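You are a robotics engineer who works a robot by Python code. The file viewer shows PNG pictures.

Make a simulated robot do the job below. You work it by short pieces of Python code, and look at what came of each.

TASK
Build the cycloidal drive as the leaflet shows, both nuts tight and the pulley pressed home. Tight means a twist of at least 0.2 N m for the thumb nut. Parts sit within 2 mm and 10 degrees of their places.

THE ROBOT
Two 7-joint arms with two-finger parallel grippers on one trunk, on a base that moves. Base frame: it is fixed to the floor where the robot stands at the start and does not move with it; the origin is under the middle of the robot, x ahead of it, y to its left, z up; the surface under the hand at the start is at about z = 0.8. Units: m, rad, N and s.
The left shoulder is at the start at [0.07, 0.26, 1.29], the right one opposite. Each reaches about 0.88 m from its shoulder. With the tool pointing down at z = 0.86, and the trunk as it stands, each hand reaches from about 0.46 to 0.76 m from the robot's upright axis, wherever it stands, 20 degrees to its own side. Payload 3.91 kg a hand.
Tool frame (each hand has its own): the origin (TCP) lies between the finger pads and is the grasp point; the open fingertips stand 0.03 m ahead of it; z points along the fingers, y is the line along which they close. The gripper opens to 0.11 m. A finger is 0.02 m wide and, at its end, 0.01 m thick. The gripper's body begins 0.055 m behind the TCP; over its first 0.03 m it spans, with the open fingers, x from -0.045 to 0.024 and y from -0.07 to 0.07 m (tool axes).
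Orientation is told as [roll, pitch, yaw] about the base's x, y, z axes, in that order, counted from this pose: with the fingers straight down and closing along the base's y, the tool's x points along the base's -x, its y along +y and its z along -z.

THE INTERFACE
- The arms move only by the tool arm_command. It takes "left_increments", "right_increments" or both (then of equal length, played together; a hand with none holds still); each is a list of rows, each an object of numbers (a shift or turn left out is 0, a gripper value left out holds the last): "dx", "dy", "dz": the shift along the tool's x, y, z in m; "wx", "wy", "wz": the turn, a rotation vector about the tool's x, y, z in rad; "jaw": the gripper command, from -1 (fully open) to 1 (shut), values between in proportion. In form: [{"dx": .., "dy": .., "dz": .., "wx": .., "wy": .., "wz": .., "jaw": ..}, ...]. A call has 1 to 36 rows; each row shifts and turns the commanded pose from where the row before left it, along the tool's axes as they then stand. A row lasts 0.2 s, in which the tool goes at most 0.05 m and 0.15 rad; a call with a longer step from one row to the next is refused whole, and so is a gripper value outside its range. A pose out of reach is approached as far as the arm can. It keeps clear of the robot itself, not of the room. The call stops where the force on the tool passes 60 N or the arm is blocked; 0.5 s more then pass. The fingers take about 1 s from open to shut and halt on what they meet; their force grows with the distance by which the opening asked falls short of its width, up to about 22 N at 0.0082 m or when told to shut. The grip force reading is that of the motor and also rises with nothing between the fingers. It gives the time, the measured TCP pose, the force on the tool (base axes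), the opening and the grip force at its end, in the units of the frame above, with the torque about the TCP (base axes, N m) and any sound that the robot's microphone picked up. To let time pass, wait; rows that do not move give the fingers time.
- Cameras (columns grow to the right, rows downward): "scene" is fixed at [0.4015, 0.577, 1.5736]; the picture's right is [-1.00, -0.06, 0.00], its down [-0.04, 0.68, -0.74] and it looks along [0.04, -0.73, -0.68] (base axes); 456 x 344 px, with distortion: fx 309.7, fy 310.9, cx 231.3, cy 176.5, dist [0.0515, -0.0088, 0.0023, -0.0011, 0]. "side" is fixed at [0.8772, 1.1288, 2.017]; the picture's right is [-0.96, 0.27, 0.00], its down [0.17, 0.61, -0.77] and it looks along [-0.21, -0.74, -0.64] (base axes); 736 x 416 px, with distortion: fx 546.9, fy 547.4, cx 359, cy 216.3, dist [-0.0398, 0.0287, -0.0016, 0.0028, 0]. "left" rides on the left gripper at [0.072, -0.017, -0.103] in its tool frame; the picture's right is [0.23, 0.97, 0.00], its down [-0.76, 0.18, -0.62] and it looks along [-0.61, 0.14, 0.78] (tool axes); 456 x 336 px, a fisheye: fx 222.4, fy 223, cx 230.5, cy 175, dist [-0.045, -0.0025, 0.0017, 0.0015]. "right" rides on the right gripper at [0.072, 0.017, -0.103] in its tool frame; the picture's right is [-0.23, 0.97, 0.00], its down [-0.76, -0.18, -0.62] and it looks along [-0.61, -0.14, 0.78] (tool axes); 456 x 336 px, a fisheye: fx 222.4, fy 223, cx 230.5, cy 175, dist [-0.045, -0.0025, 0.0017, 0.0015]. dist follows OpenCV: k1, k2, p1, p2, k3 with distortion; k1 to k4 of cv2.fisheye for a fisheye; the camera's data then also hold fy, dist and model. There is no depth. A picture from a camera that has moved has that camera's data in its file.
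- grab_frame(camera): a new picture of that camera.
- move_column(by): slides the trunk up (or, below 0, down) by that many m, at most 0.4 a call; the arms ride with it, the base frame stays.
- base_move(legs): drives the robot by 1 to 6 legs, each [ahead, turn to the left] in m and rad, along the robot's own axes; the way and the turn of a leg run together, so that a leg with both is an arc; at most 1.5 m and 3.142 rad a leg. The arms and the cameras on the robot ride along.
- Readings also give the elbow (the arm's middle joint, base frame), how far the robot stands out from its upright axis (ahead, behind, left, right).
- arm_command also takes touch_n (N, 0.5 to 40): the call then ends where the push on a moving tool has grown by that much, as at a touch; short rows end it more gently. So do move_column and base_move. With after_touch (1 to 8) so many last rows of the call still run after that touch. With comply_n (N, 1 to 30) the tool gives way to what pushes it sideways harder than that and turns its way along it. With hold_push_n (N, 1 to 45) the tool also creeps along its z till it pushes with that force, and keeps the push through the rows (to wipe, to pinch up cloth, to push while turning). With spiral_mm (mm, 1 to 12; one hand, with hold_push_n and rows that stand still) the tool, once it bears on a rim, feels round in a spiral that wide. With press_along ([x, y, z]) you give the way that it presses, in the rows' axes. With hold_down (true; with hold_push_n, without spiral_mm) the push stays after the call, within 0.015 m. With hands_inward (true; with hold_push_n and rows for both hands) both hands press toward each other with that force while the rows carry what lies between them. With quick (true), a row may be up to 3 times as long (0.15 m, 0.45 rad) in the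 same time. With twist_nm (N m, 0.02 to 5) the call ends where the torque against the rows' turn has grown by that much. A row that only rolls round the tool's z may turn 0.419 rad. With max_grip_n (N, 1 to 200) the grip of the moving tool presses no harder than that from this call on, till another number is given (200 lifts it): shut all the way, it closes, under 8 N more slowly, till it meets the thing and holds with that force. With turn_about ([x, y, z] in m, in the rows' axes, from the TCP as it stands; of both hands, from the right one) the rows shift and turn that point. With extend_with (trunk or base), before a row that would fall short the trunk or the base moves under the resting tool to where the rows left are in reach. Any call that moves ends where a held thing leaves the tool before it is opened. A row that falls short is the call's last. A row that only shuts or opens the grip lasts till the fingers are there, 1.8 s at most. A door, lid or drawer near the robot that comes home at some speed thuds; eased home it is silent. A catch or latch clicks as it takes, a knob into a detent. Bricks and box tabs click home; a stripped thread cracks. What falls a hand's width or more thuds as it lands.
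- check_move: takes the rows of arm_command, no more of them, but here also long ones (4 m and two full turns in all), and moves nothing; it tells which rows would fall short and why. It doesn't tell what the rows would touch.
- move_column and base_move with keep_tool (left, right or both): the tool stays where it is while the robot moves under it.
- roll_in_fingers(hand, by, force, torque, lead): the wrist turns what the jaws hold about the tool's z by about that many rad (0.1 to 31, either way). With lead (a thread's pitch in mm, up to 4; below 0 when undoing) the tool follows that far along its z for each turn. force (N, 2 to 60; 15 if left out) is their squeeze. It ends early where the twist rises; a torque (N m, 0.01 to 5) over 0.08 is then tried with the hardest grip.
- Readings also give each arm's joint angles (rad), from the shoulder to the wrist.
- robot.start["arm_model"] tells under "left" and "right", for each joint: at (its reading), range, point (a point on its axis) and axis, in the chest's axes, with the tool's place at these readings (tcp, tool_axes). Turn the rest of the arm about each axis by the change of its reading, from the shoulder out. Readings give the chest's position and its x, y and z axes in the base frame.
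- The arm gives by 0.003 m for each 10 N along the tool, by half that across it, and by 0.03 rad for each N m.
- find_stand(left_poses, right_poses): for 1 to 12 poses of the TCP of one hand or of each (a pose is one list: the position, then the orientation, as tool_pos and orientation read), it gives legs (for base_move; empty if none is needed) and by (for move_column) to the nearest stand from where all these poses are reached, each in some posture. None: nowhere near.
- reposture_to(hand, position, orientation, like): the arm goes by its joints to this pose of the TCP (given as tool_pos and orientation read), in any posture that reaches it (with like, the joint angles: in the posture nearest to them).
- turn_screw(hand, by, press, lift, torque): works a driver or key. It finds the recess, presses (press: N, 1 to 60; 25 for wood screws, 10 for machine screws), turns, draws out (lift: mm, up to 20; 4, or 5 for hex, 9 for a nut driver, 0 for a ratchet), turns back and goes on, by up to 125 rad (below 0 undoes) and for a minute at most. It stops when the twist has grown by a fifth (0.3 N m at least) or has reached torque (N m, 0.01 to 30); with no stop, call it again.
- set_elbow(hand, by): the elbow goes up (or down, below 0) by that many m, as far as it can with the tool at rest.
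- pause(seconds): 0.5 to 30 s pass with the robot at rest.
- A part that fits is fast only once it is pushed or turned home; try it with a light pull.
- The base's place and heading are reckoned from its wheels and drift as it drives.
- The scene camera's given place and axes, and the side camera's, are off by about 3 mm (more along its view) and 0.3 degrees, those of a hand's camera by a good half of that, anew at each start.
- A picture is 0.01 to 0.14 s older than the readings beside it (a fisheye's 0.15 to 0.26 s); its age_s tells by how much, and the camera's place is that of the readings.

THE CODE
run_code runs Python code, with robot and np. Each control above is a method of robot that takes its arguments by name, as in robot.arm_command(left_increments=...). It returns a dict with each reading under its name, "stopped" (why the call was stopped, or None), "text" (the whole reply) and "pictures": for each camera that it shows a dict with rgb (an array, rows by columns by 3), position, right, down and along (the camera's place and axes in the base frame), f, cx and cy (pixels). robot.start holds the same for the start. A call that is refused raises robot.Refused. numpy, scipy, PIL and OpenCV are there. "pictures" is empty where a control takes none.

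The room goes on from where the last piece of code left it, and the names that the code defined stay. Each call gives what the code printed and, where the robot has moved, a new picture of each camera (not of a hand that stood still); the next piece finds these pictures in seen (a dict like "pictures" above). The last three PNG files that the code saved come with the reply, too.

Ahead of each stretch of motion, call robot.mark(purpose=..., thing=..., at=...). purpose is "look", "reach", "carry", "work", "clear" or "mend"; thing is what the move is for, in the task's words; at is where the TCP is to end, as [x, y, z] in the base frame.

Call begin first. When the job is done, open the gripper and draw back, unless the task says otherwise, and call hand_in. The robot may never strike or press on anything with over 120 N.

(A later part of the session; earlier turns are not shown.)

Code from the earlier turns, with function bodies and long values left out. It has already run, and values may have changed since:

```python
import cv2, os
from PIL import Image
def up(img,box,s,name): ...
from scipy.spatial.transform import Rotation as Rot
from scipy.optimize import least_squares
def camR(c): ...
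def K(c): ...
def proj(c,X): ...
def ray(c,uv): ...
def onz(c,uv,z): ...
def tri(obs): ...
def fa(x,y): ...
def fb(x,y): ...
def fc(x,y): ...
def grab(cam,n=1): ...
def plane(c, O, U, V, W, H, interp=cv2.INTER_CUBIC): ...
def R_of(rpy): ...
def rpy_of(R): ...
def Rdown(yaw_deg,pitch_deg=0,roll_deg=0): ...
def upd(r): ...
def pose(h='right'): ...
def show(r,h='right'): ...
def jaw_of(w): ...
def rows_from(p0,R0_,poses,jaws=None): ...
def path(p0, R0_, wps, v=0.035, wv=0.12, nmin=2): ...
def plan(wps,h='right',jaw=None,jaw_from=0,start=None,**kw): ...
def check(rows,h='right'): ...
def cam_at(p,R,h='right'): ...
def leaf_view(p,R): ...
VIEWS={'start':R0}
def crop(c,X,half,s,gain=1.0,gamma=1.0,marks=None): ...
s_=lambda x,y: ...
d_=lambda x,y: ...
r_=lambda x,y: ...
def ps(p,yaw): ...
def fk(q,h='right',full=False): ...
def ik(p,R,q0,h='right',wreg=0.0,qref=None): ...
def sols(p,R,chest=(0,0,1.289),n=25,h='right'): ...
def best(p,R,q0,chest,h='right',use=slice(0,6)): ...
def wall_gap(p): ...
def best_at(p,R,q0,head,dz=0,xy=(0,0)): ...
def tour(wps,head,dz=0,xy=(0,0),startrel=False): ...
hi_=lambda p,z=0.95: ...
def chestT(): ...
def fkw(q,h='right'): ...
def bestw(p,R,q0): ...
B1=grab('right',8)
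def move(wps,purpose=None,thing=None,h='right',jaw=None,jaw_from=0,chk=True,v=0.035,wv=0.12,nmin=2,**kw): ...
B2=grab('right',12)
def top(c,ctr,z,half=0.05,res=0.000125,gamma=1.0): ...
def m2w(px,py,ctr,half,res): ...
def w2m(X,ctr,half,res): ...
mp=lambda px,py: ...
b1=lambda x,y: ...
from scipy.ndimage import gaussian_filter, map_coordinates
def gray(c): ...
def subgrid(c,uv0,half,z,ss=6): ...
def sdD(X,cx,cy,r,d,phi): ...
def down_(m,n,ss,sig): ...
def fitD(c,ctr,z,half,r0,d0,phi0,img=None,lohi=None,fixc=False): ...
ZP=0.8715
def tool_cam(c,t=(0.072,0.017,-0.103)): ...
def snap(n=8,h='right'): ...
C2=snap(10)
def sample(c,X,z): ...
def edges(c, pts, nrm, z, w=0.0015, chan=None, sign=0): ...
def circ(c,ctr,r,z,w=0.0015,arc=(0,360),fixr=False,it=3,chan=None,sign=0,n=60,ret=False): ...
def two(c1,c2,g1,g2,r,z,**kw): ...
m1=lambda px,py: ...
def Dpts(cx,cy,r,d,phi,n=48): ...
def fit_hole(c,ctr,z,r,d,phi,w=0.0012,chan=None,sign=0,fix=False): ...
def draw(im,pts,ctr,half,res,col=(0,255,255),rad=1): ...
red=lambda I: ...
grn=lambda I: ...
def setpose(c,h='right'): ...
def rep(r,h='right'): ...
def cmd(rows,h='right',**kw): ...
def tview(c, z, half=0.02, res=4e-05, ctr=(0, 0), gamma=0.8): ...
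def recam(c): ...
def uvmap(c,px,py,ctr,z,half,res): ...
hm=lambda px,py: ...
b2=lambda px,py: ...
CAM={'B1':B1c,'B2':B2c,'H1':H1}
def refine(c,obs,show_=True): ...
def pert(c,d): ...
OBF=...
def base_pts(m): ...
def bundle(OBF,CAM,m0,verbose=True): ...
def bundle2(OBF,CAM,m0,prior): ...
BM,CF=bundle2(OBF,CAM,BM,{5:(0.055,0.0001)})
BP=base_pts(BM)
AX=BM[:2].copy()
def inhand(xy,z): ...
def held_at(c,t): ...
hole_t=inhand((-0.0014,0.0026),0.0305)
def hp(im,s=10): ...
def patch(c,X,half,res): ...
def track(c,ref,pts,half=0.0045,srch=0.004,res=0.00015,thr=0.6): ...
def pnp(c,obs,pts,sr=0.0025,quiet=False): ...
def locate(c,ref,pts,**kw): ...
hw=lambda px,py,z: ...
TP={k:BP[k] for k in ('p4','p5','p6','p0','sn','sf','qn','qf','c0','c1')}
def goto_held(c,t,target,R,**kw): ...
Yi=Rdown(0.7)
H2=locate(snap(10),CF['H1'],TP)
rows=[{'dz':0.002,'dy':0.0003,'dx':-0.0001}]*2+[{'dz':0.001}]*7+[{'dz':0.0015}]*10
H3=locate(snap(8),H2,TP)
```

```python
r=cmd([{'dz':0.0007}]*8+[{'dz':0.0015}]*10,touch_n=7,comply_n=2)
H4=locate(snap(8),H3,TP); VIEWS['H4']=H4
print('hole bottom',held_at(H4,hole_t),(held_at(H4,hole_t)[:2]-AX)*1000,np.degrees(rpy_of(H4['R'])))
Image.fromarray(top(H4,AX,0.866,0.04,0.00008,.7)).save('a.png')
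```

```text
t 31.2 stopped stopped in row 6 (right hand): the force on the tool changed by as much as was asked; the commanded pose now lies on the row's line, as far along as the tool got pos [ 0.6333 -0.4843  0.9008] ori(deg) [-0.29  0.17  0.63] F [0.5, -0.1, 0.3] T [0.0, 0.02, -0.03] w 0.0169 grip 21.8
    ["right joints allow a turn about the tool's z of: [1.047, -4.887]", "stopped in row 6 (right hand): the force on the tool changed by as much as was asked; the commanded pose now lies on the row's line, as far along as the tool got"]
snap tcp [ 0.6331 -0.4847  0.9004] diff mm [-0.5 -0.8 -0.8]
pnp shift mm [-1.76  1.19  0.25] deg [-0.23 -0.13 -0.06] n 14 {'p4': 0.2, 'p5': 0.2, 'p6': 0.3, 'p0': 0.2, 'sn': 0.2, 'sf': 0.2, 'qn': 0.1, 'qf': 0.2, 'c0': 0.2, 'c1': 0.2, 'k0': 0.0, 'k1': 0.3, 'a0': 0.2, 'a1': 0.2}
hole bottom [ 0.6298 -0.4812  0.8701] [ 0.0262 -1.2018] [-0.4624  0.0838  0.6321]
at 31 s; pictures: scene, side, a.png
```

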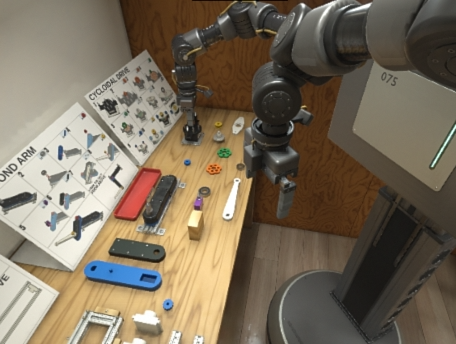

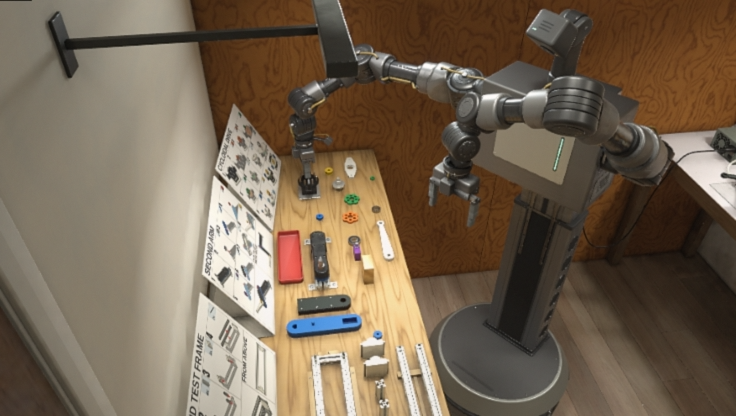

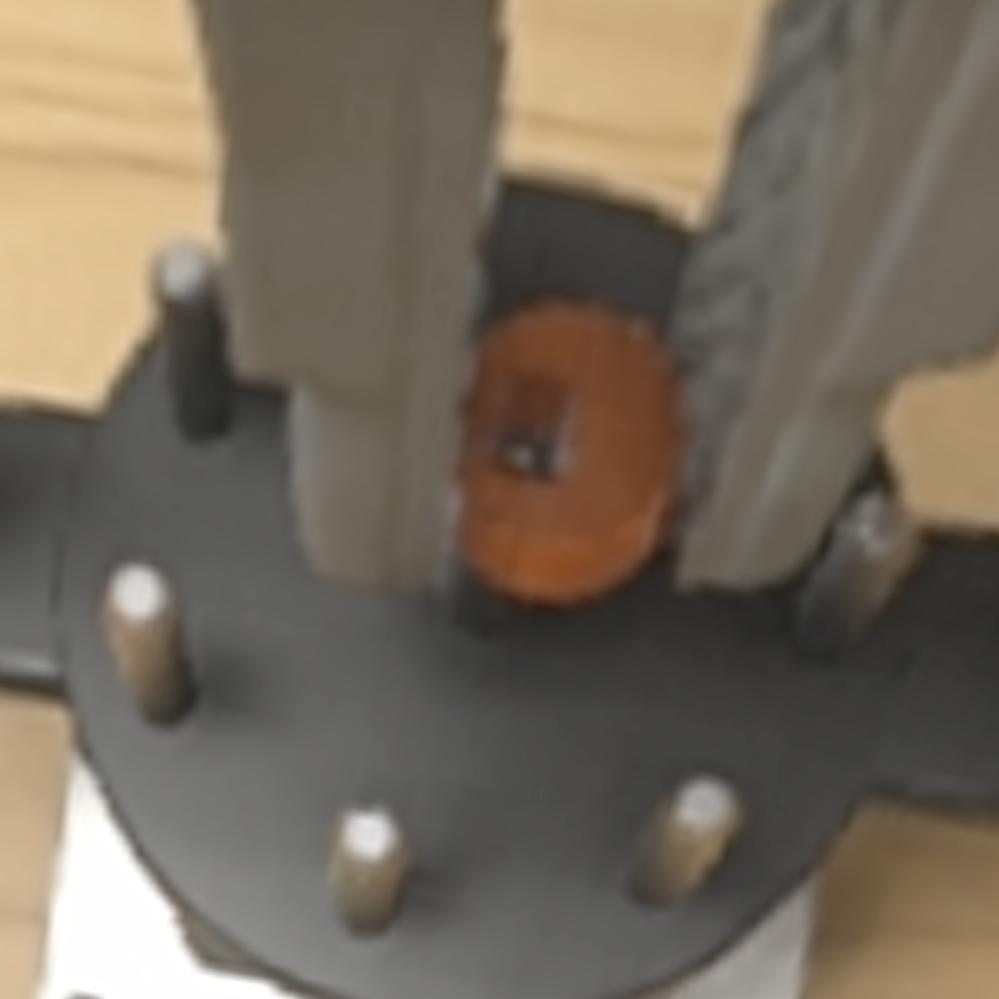

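```python
r=cmd([{'dy':0.0009,'dx':-0.0003}])
r=cmd([{}]*3,hold_push_n=6,spiral_mm=3)
H5=locate(snap(8),H4,TP); VIEWS['H5']=H5
print('hole bottom',held_at(H5,hole_t),(held_at(H5,hole_t)[:2]-AX)*1000,np.degrees(rpy_of(H5['R'])))
Image.fromarray(top(H5,AX,0.866,0.04,0.00008,.7)).save('a.png')
```

```text
t 31.6 stopped None pos [ 0.6344 -0.4834  0.9009] ori(deg) [-0.29  0.17  0.63] F [-0.4, 0.0, 1.1] T [-0.02, 0.0, -0.03] w 0.0169 grip 21.9
    ["right joints allow a turn about the tool's z of: [1.047, -4.887]"]
t 45.5 stopped stopped in row 3 (right hand): it sank and bears again, or is held from two sides; the commanded pose is now the measured one pos [ 0.6321 -0.4829  0.8817] ori(deg) [0.06 0.63 0.69] F [-0.6, 1.0, 0.2] T [0.01, 0.02, -0.02] w 0.0169 grip 21.8
    ['right_mean force: [-0.06, -0.03, 4.87]', "right joints allow a turn about the tool's z of: [1.047, -4.887]", 'the right tool went since the first touch: [-0.0014, 0.0004, -0.018]', 'stopped in row 3 (right hand): it sank and bears again, or is held from two sides; the commanded pose is now the measured one']
snap tcp [ 0.6313 -0.4831  0.8815] diff mm [-1.7 -0.4 -0.5]
pnp shift mm [-0.13  0.53  1.12] deg [-0.06 -0.11 -0.02] n 13 {'p4': 0.1, 'p5': 0.4, 'p6': 0.4, 'sn': 0.4, 'sf': 0.2, 'qn': 0.1, 'qf': 0.1, 'c0': 0.1, 'c1': 0.1, 'k0': 0.1, 'k1': 0.1, 'a0': 0.2, 'a1': 0.4}
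hole bottom [ 0.6295 -0.4799  0.8521] [-0.3498  0.0609] [0.083  0.4713 0.5944]
at 46 s; pictures: scene, right, side, a.png
```

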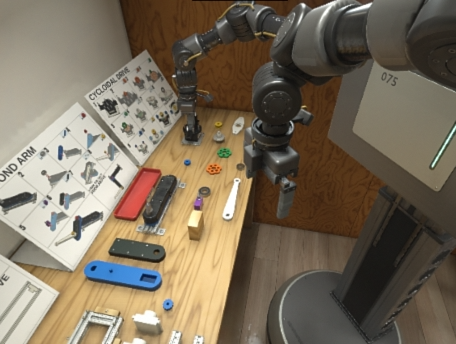

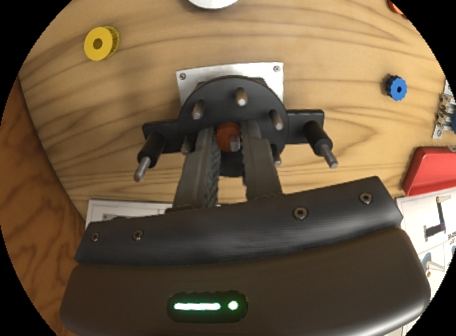

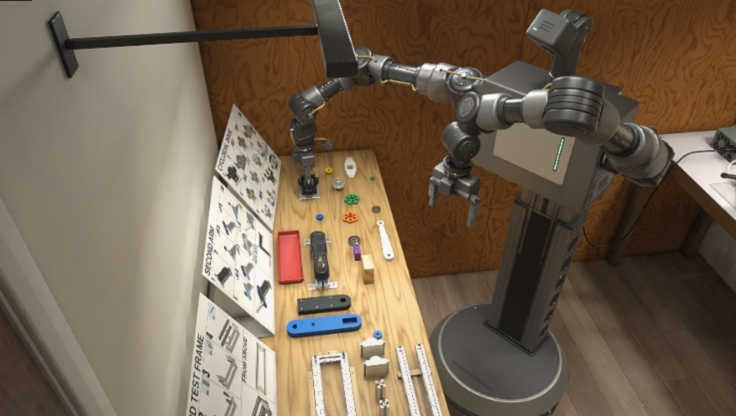

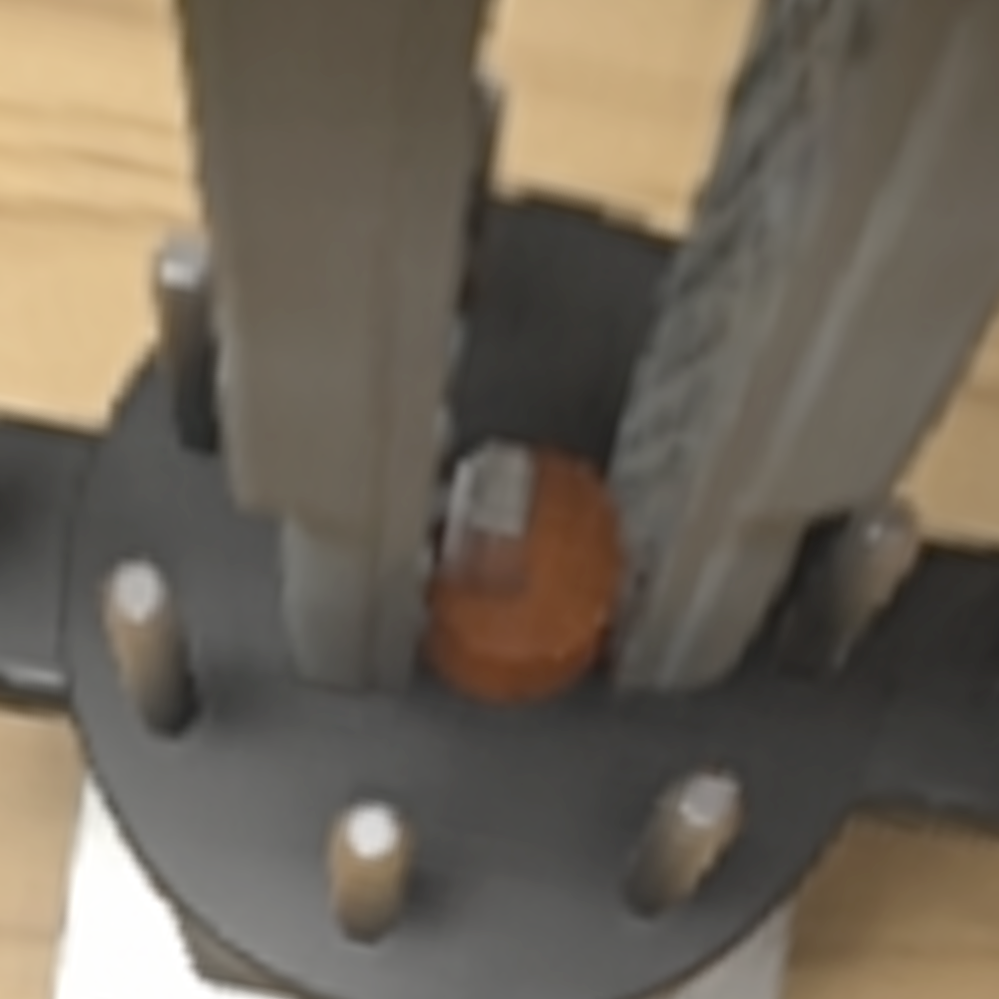

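```python
robot.mark(purpose='clear',thing='orange cam',at=[0.631,-0.483,0.925])
r=cmd([{'jaw':jaw_of(0.022)},{'dz':-0.003},{'dz':-0.008},{'dz':-0.014},{'dz':-0.012},{'dz':-0.006}])
H6=locate(snap(10),CF['H1'],TP); VIEWS['H6']=H6
Image.fromarray(top(H6,AX,0.8595,0.04,0.00008,.7)).save('a.png')
Image.fromarray(top(C2,(0.5215,-0.294),0.807,0.04,0.0001,1)).save('b.png')
```

```text
t 47.6 stopped None pos [ 0.6337 -0.4824  0.925 ] ori(deg) [0.17 0.57 0.69] F [-0.2, -1.3, 0.2] T [-0.02, -0.02, 0.07] w 0.0219 grip 0.1
    ["right joints allow a turn about the tool's z of: [1.047, -4.712]"]
snap tcp [ 0.6326 -0.4825  0.9246] diff mm [-2.2 -0.2 -0.8]
pnp shift mm [-1.51  0.71 -0.19] deg [-0.02 -0.23 -0.06] n 14 {'p4': 0.3, 'p5': 0.3, 'p6': 0.9, 'p0': 0.8, 'sn': 0.1, 'sf': 0.3, 'qn': 0.2, 'qf': 0.1, 'c0': 0.3, 'c1': 0.2, 'k0': 0.0, 'k1': 0.1, 'a0': 0.1, 'a1': 0.2}
at 48 s; pictures: scene, right, side, a.png, b.png
```

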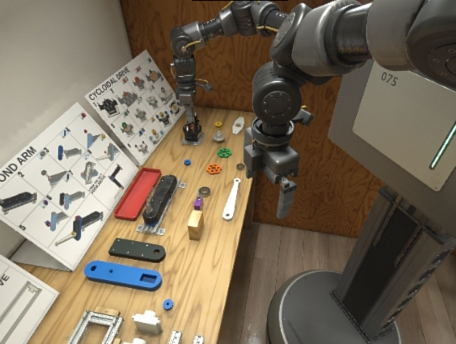

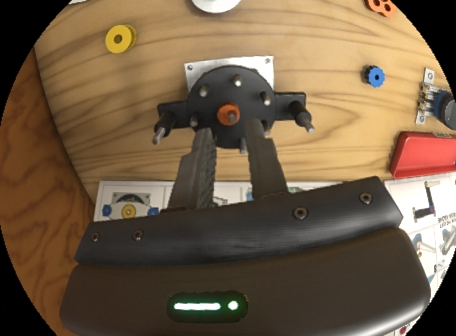

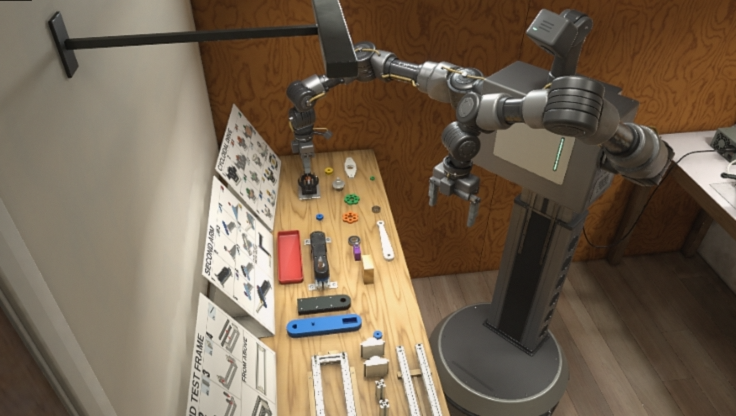

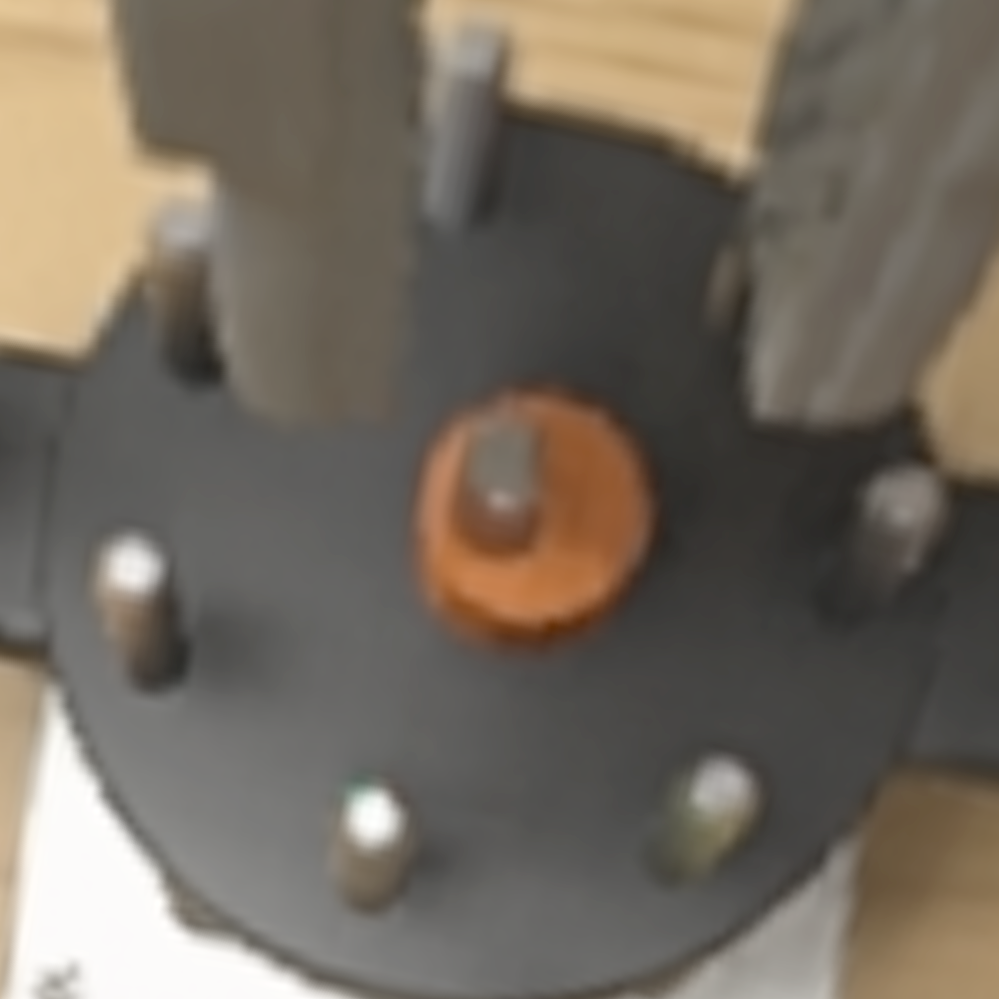

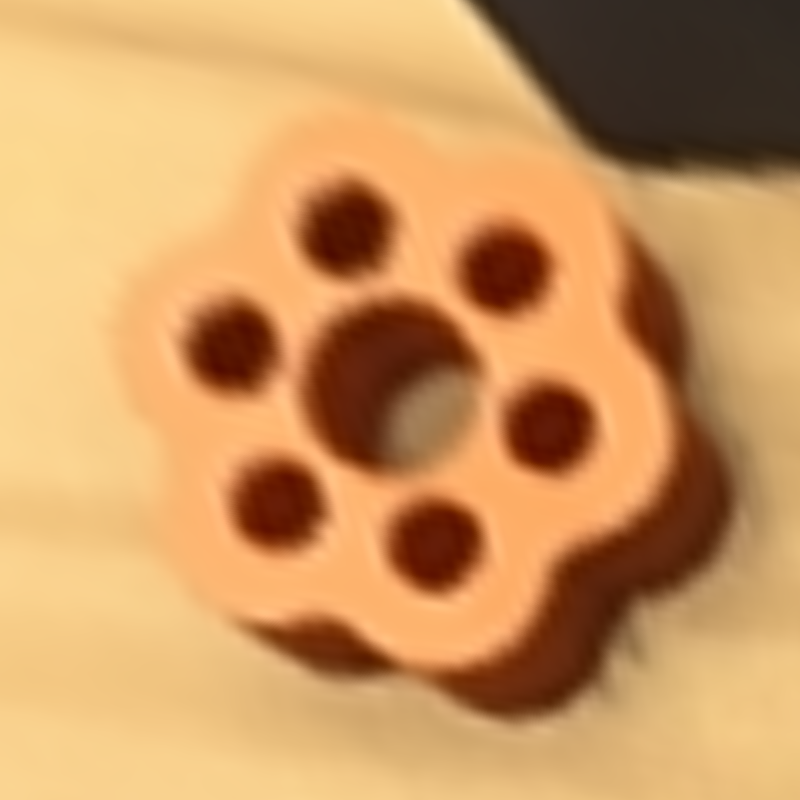

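```python
def fit_holes(c,ctr,ang,z,Rh=0.0165,rh=0.0047,which=range(6),chan=None,bore=True,rb=0.009):
    ctr=np.array(ctr[:2],float); pts=[];idx=[]
    for k in which:
        a=np.radians(ang+60*k); g=ctr+Rh*np.array([np.cos(a),np.sin(a)])
        cc,rr,e=circ(c,g,rh,z,w=0.0018,chan=chan,sign=1 if chan else 0,it=4,n=40); pts.append(cc); idx.append(k)
    pts=np.array(pts); idx=np.array(idx)
    f=lambda p:(p[:2]+p[3]*np.c_[np.cos(p[2]+idx*np.pi/3),np.sin(p[2]+idx*np.pi/3)]-pts*1000).ravel()
    s=least_squares(f,[ctr[0]*1000,ctr[1]*1000,np.radians(ang),Rh*1000],loss='soft_l1',f_scale=0.1)
    out=dict(c=s.x[:2]/1000,ang=np.degrees(s.x[2]),Rh=s.x[3],res=np.round(np.linalg.norm(s.fun.reshape(-1,2),axis=1),2),rh=rr*1000)
    if bore:
        b=circ(c,out['c'],rb,z,chan=chan,sign=1 if chan else 0); out['bore']=(np.round((b[0]-out['c'])*1000,2),round(b[1]*1000,2))
    return out
Rch=lambda I:I[...,0]; Gch=lambda I:I[...,1]
od=fit_holes(C2,(0.523,-0.293),15,0.807,chan=Rch); print(od)
gd=fit_holes(C2,(0.4915,-0.3905),29,0.807,chan=Gch,which=[0,1,2,3,5]); print(gd)
print('cam',(circ(H6,AX+[0,-0.0025],0.0088,0.859,chan=Rch,sign=-1)[0]-AX)*1000)
yaw=od['ang']+30; Yg=Rdown(yaw)
pg=np.r_[od['c'],0.858]+Yg[:,0]*0.0055
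setpose(H6)
r=move([((0.622,-0.468,0.948),Rdown(4)),((0.575,-0.38,0.945),Rdown(25)),((pg[0]+0.004,pg[1]-0.008,0.895),Rdown(yaw-2)),(pg,Yg)],'reach','orange disc',jaw=jaw_of(0.078),jaw_from=4)
O1=snap(10); VIEWS['O1']=O1
Image.fromarray(top(O1,od['c'],0.807,0.06,0.00012)).save('a.png')
```

```text
{'c': array([ 0.5227, -0.2931]), 'ang': np.float64(15.772932833039961), 'Rh': np.float64(16.312470575988858), 'res': array([0.03, 0.02, 0.09, 0.06, 0.05, 0.06]), 'rh': np.float64(4.445959995634325), 'bore': (array([ 0.07, -0.12]), np.float64(8.94))}
{'c': array([ 0.4923, -0.3902]), 'ang': np.float64(27.469426716581125), 'Rh': np.float64(16.273477395335494), 'res': array([0.15, 0.12, 0.05, 0.01, 0.07]), 'rh': np.float64(4.812946848628395), 'bore': (array([-0.03, -0.1 ]), np.float64(9.09))}
cam [-0.4576 -2.7387]
t 50.1 stopped None pos [ 0.5193 -0.2982  0.8594] ori(deg) [-0.11  0.4  45.89] F [1.3, 0.2, -0.6] T [-0.03, -0.02, -0.03] w 0.0776 grip 0.0
   err mm [ 0.42 -1.17  1.4 ] deg [-0.37  0.2   0.12] q [1.012, 1.449, -1.623, 1.99, -1.035, -0.295, 1.761]
    ["right joints allow a turn about the tool's z of: [1.222, -4.712]"]
snap tcp [ 0.5188 -0.2986  0.8593] diff mm [-1.  -0.7 -0.3]
at 50 s; pictures: scene, right, side, a.png
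```

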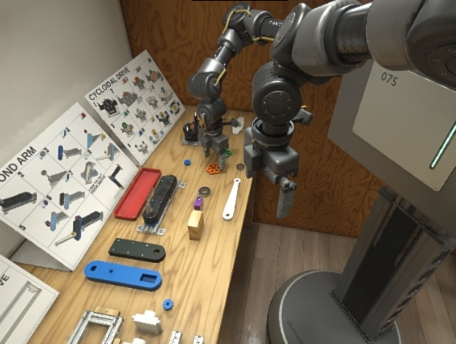

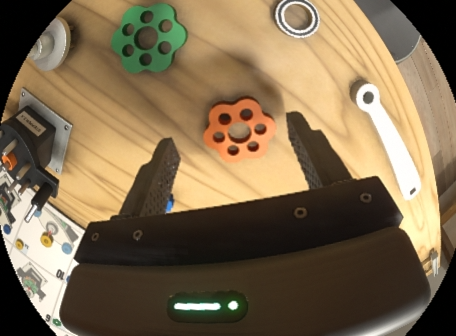

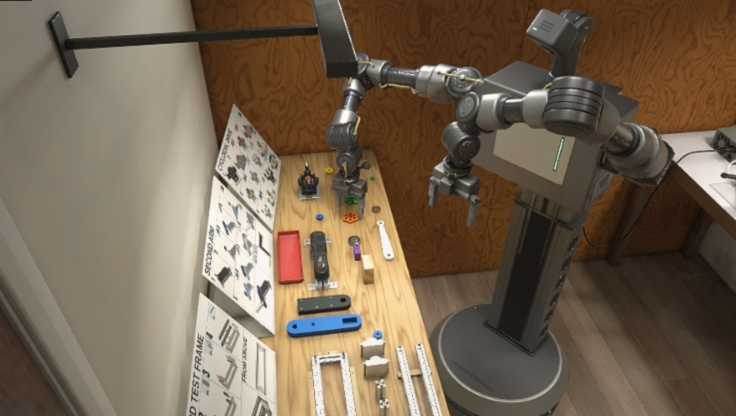

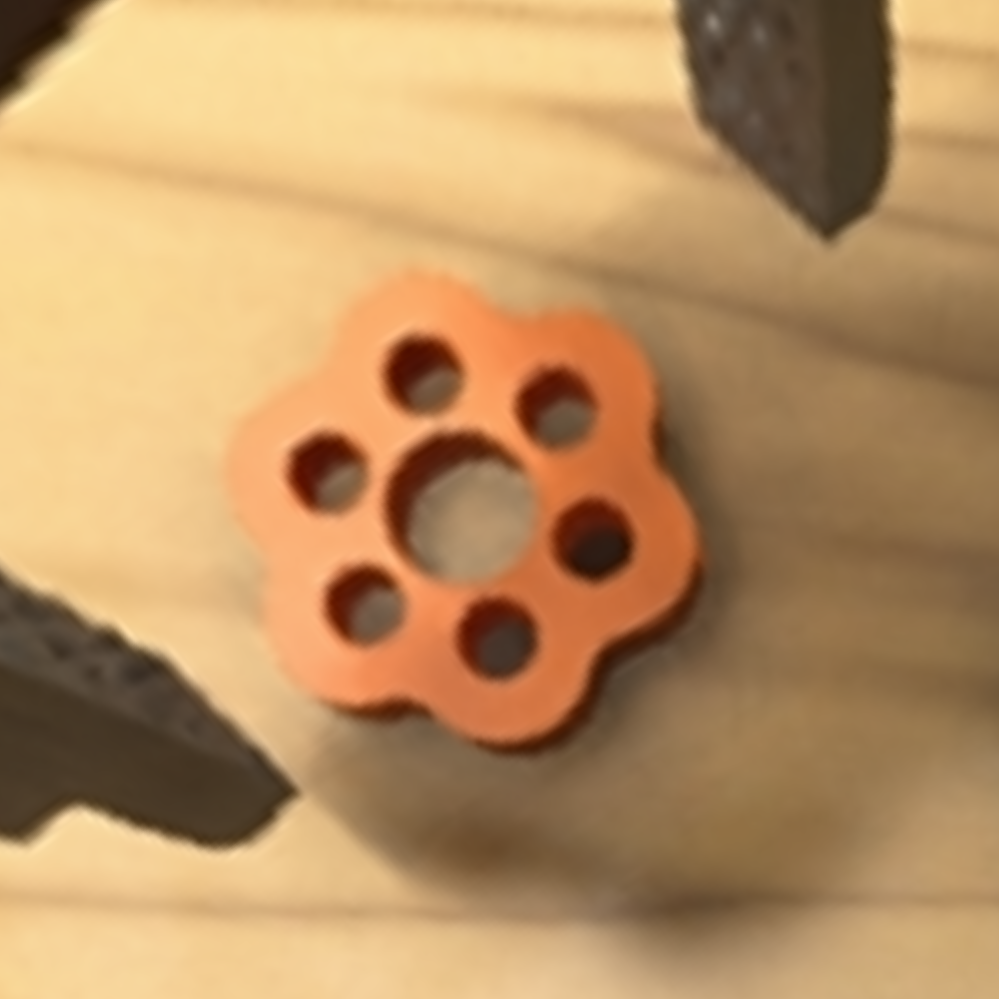

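```python
od=fit_holes(O1,(0.5219,-0.2885),15.5,0.807,chan=Rch); print(od)
def outline(c,ctr,z,ang0,chan,r0=0.027,w=0.004,sign=-1):
    a=np.radians(np.arange(0,360,2.)); nr=np.c_[np.cos(a),np.sin(a)]
    E,st=edges(c,np.array(ctr)+r0*nr,nr,z,w,chan,sign); return np.degrees(a),np.linalg.norm(E-ctr,axis=1)*1000
a,rr=outline(O1,od['c'],0.807,od['ang'],lambda I:I[...,0]-I[...,1])
ph=(a-od['ang'])%60
print([(k,round(float(np.median(rr[(np.abs((ph-k+30)%60-30)<2)])),2)) for k in range(0,60,5)])
yaw=od['ang']+30; Yg=Rdown(yaw)
pg=np.r_[od['c'],0.836]+Yg[:,0]*0.0055
setpose(O1)
r=move([(pg,Yg)],'reach','orange disc',jaw=jaw_of(0.070),v=0.012)
r=cmd([{'dz':0.0012}]*10+[{'dz':-0.0008}],touch_n=2.5,after_touch=1)
O2=snap(8); VIEWS['O2']=O2
t,im=tview(O2,0.0235,0.045,0.0001); Image.fromarray(im).save('a.png')
print(fit_holes(t,(0.0055,0),30,-0.0235,chan=Rch))
```

```text
{'c': array([ 0.5219, -0.2883]), 'ang': np.float64(15.743280043330474), 'Rh': np.float64(16.36197792211944), 'res': array([0.07, 0.02, 0.08, 0.11, 0.17, 0.07]), 'rh': np.float64(4.859393460338679), 'bore': (array([-0.12,  0.04]), np.float64(9.2))}
[(0, 29.08), (5, 28.79), (10, 28.32), (15, 27.32), (20, 26.3), (25, 24.6), (30, 24.23), (35, 24.85), (40, 25.9), (45, 27.37), (50, 28.17), (55, 28.89)]
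t 51.6 stopped None pos [ 0.5193 -0.2918  0.835 ] ori(deg) [ 0.46  0.   45.78] F [-0.2, 0.4, -0.1] T [0.0, 0.02, 0.03] w 0.0695 grip 0.1
   err mm [ 1.27  0.47 -1.  ] deg [0.32 0.33 0.04] q [1.065, 1.407, -1.754, 1.946, -0.946, -0.304, 1.745]
    ["right joints allow a turn about the tool's z of: [1.222, -4.712]"]
t 54.2 stopped None pos [ 0.5198 -0.2931  0.8308] ori(deg) [ 0.29 -0.06 45.78] F [0.8, 0.2, 0.2] T [0.01, 0.0, 0.0] w 0.0695 grip 0.0
    ["right joints allow a turn about the tool's z of: [1.222, -4.712]", 'a touch in row 7; it went on from row 11']
snap tcp [ 0.5196 -0.2931  0.8313] diff mm [-0.5 -0.   1. ]
{'c': array([0.0049, 0.0012]), 'ang': np.float64(30.03603866758749), 'Rh': np.float64(16.27017611190577), 'res': array([0.09, 0.08, 0.07, 0.08, 0.14, 0.09]), 'rh': np.float64(4.873436601953165), 'bore': (array([-0.  ,  0.03]), np.float64(9.19))}
at 54 s; pictures: scene, right, side, a.png
```

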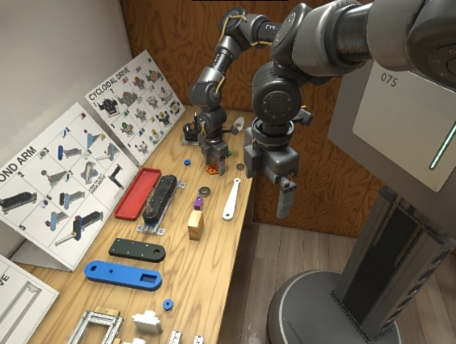

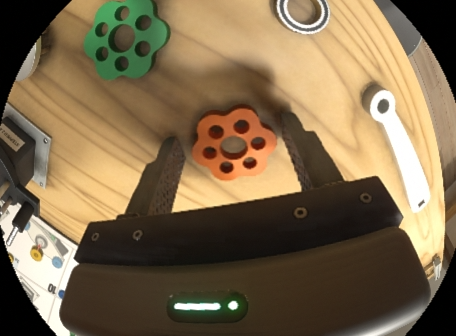

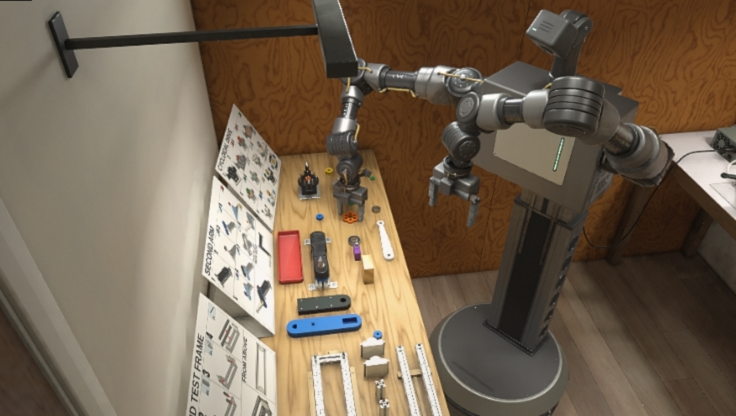

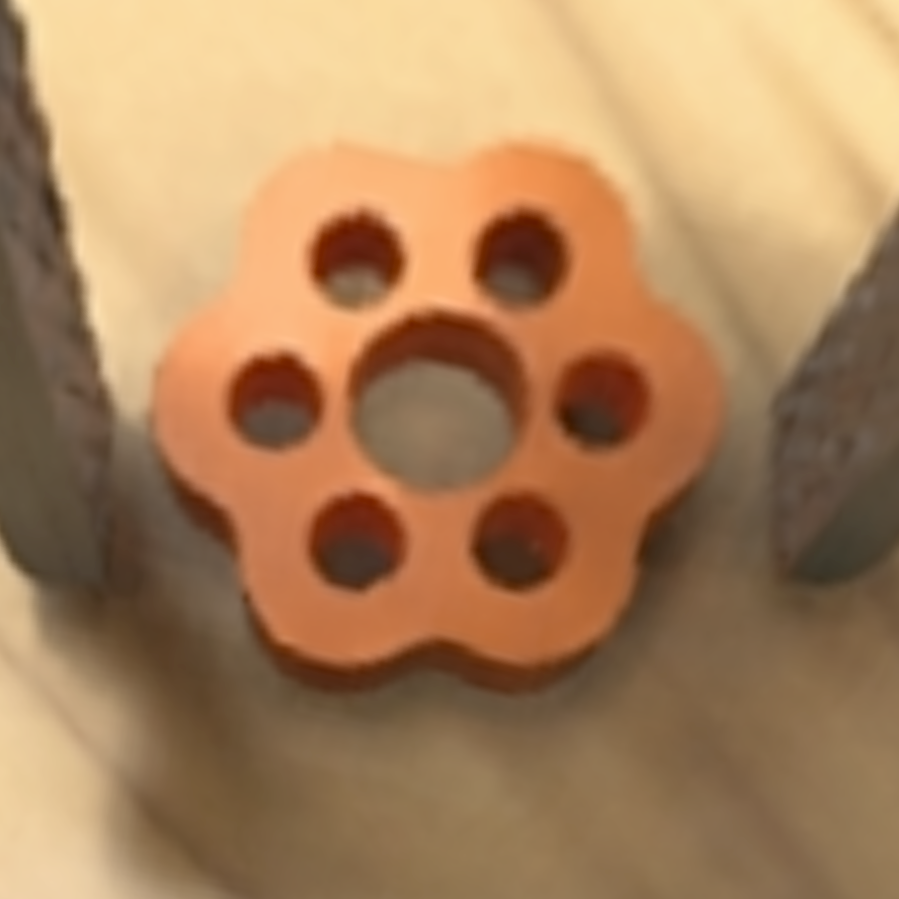

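```python
r=cmd([{'dy':0.001,'jaw':1.0},{'jaw':1.0}])
O3=snap(8); VIEWS['O3']=O3
t,im=tview(O3,0.0235,0.045,0.0001); Image.fromarray(im).save('a.png')
print(fit_holes(t,(0.0049,0),30,-0.0235,chan=Rch))
```

```text
t 55.4 stopped None pos [ 0.5213 -0.293   0.832 ] ori(deg) [ 0.52 -0.11 45.78] F [0.6, 0.0, -0.5] T [0.03, 0.0, 0.01] w 0.0568 grip 21.9
    ["right joints allow a turn about the tool's z of: [1.222, -4.712]"]
snap tcp [ 0.5196 -0.2938  0.8312] diff mm [-3.5 -1.5 -1.6]
{'c': array([ 0.0051, -0.    ]), 'ang': np.float64(30.22960194621773), 'Rh': np.float64(16.329188760742575), 'res': array([0.07, 0.13, 0.16, 0.06, 0.1 , 0.11]), 'rh': np.float64(4.863585538653493), 'bore': (array([-0.  , -0.01]), np.float64(9.19))}
at 55 s; pictures: scene, right, side, a.png
```

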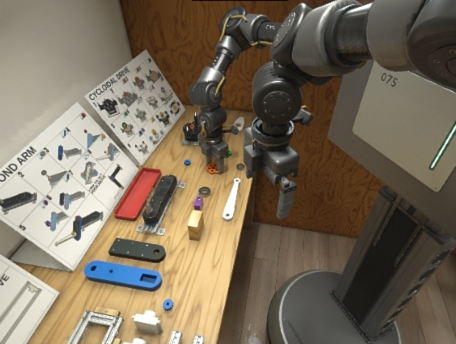

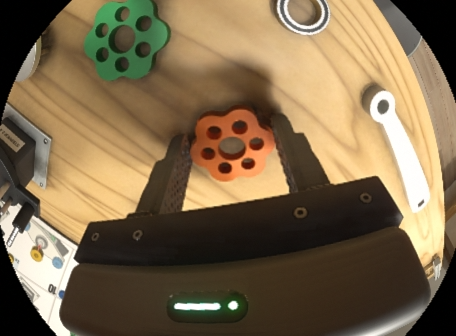

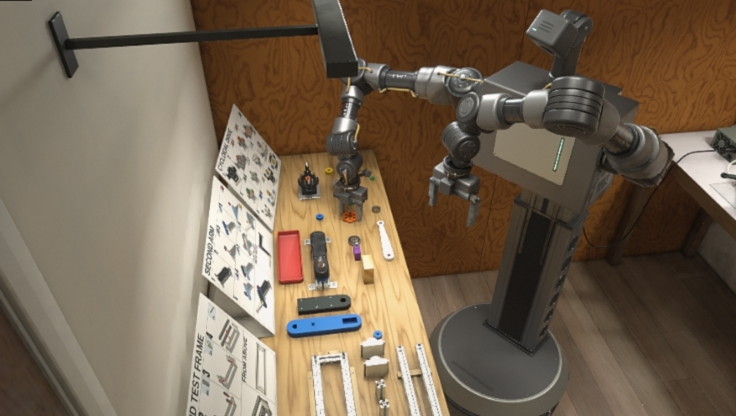

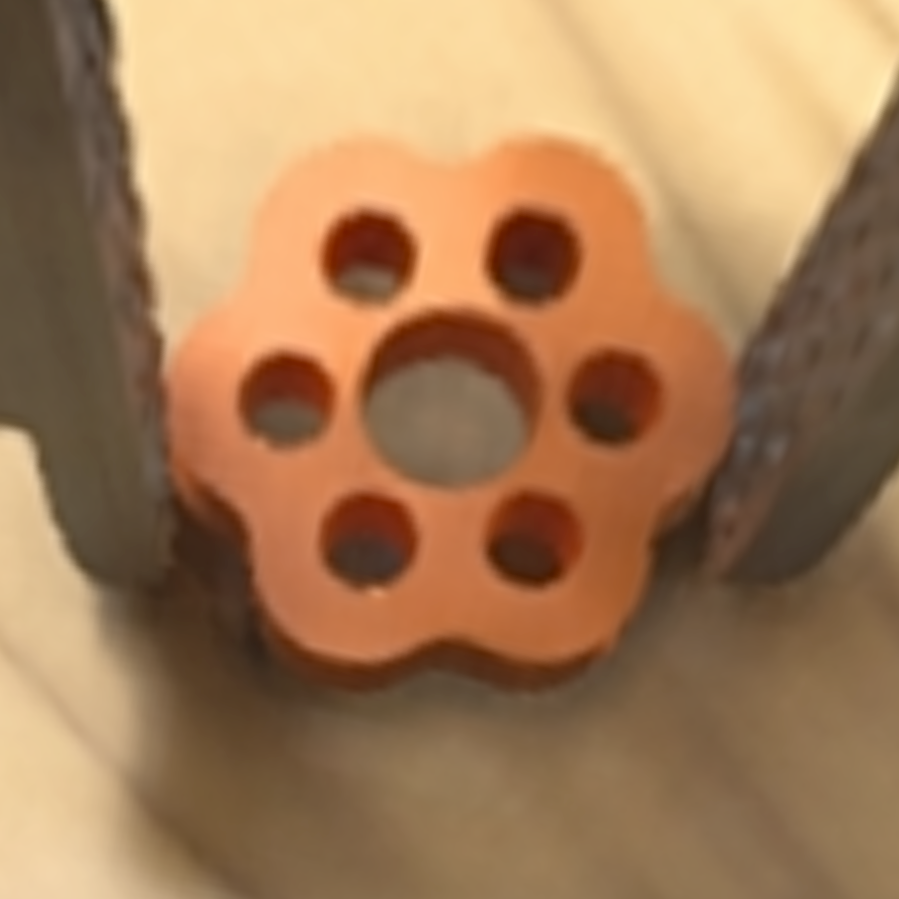

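```python
U=np.array([np.cos(BM[2]),np.sin(BM[2])]); V=np.array([-U[1],U[0]]); UY=np.degrees(BM[2])
disc_t=inhand((0.0053,0.0),0.031)
Yi=Rdown(UY+180-0.2)
tgt=np.r_[AX+0.0026*U,0.884]; ph_=tgt-Yi@disc_t
setpose(O3)
r=move([((0.521,-0.296,0.875),Rdown(47)),((0.555,-0.36,0.94),Rdown(60)),((0.615,-0.47,0.945),Rdown(80)),(ph_,Yi)],'carry','orange disc',v=0.03)
O4=snap(12); VIEWS['O4']=O4
t,im=tview(O4,0.0235,0.045,0.0001); Image.fromarray(im).save('a.png')
print(fit_holes(t,(0.0049,0),30,-0.0235,chan=Rch))
Image.fromarray(draw(top(O4,AX,0.87,0.075,0.000125,.7),onz(O4,proj(O4,list(BP.values())),0.87)[:,:2],AX,0.075,0.000125,(255,0,0),2)).save('b.png')
```

```text
t 58.5 stopped None pos [ 0.6297 -0.4858  0.9148] ori(deg) [-0.46  0.06 82.45] F [-1.1, 0.5, 0.1] T [0.03, -0.01, -0.01] w 0.0568 grip 22.0
   err mm [ 0.94  2.02 -0.2 ] deg [-0.12 -0.45  0.17] q [1.115, 1.555, -1.543, 1.297, -1.15, 0.101, 0.426]
    ["right joints allow a turn about the tool's z of: [2.443, -3.316]"]
snap tcp [ 0.6303 -0.4857  0.9146] diff mm [ 1.3  0.1 -0.3]
{'c': array([ 0.0051, -0.    ]), 'ang': np.float64(30.094938590356616), 'Rh': np.float64(16.334561264486727), 'res': array([0.05, 0.13, 0.13, 0.11, 0.14, 0.13]), 'rh': np.float64(4.901004466052279), 'bore': (array([0.05, 0.02]), np.float64(9.17))}
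at 59 s; pictures: scene, right, side, a.png, b.png
```

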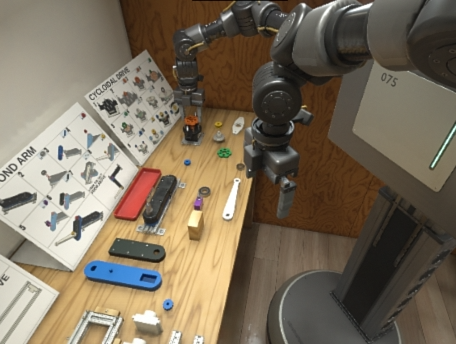

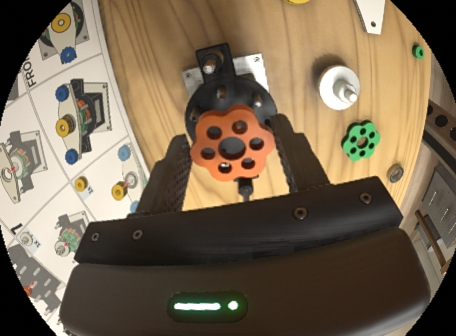

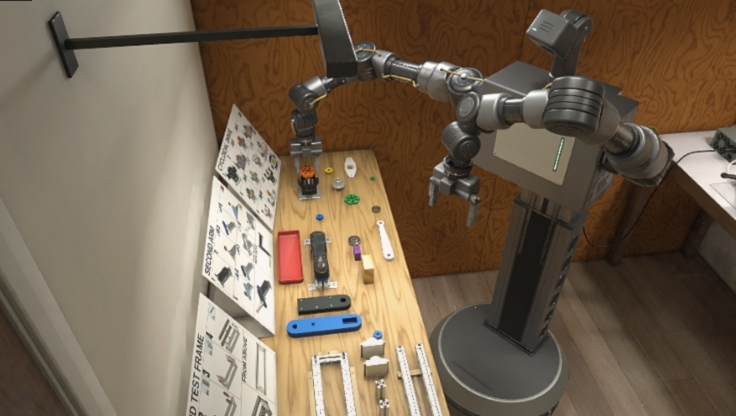

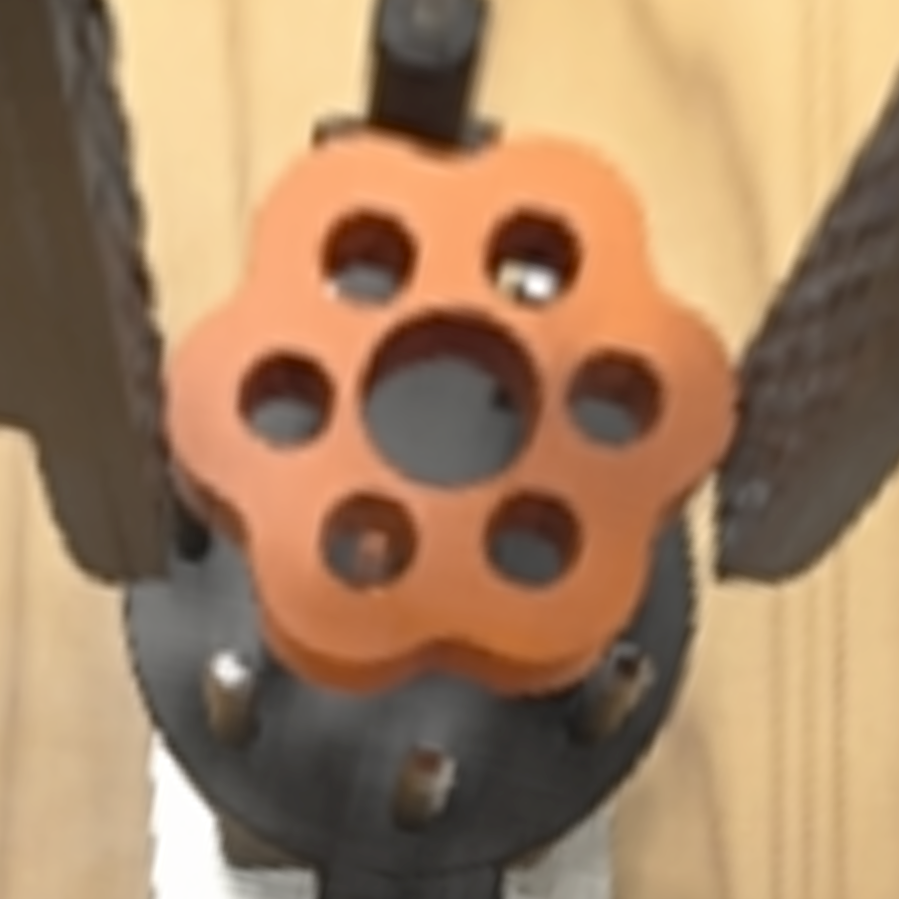

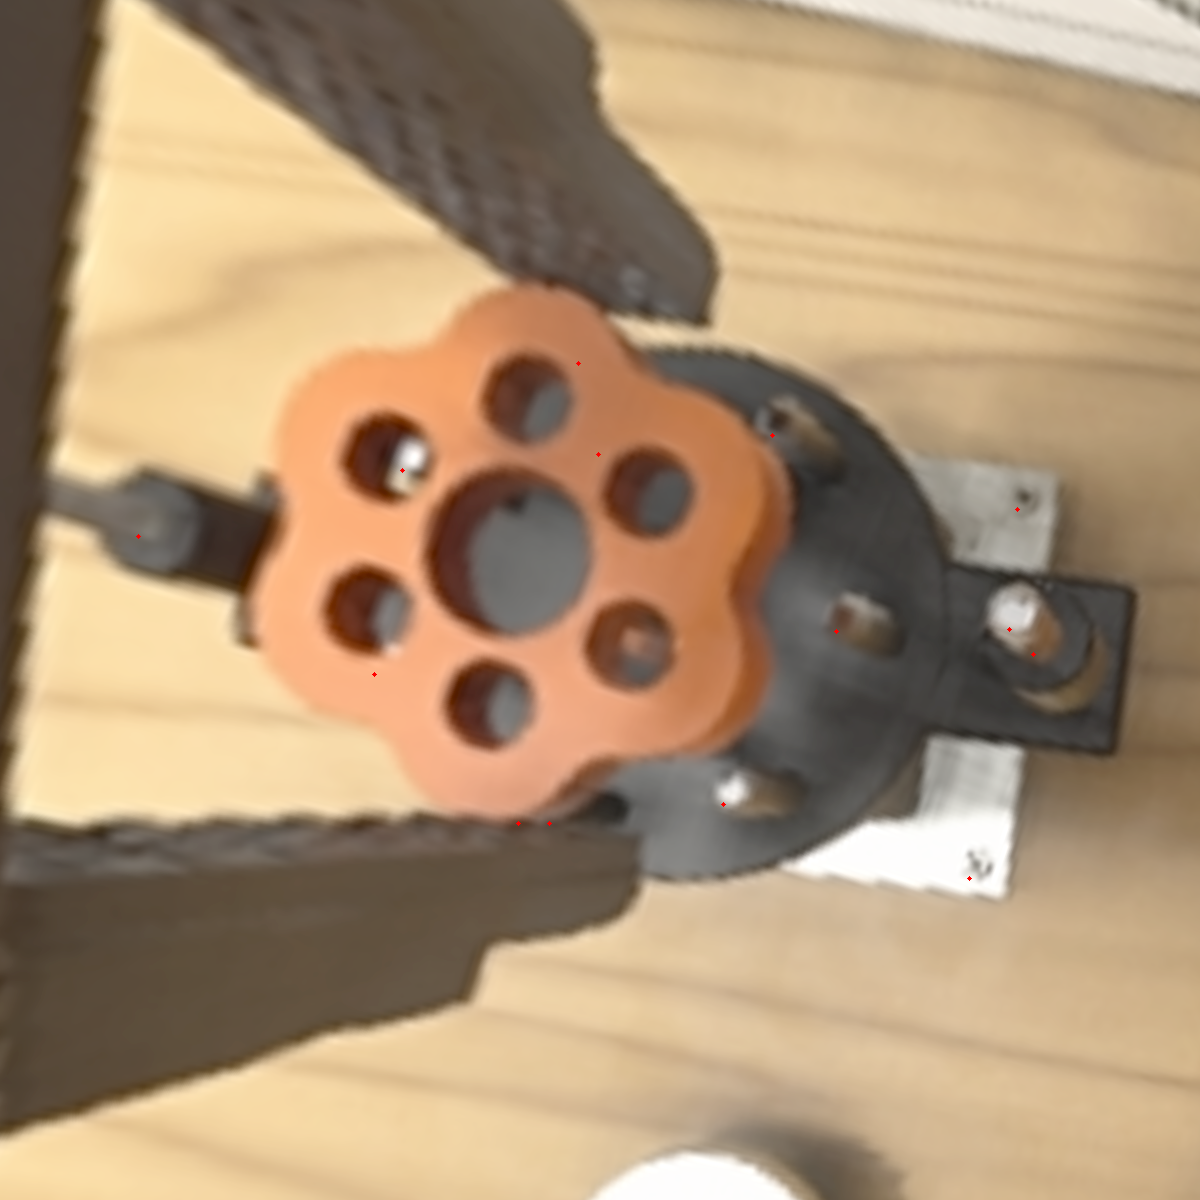

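```python
def tiles(c,pts,name='a.png',half=0.008,res=0.00005,gamma=.6,ncol=5):
    T=[]
    for k,X in pts.items():
        im=np.ascontiguousarray(top(c,X,X[2],half,res,gamma)); n=im.shape[0]
        cv2.drawMarker(im,(n//2,n//2),(255,0,0),cv2.MARKER_CROSS,10,1); cv2.putText(im,k,(4,16),0,0.55,(0,255,255),1); T.append(im)
    while len(T)%ncol: T.append(np.zeros_like(T[0]))
    Image.fromarray(np.vstack([np.hstack(T[i:i+ncol]) for i in range(0,len(T),ncol)])).save(name)
om=lambda px,py:uvmap(O4,px,py,AX,0.87,0.075,0.000125)
ALL=dict(BP); ALL.update(TP)
ob={'p6':om(733,790),'p0':om(845,612),'p1':om(770,418),'sf':om(1015,609),'qf':om(1040,636),'qn':om(148,522),'c0':om(979,863),'c3':om(1024,498),'k0':om(1008,897)}
O4f=pnp(O4,ob,ALL)
tiles(O4f,{k:ALL[k] for k in list(ob)+['a1']})
```

```text
pnp shift mm [-1.85  0.55  0.01] deg [ 0.49  0.06 -0.22] n 9 {'p6': 0.4, 'p0': 0.7, 'p1': 1.3, 'sf': 0.2, 'qf': 0.1, 'qn': 0.2, 'c0': 0.8, 'c3': 0.2, 'k0': 0.6}
at 59 s; pictures: a.png
```

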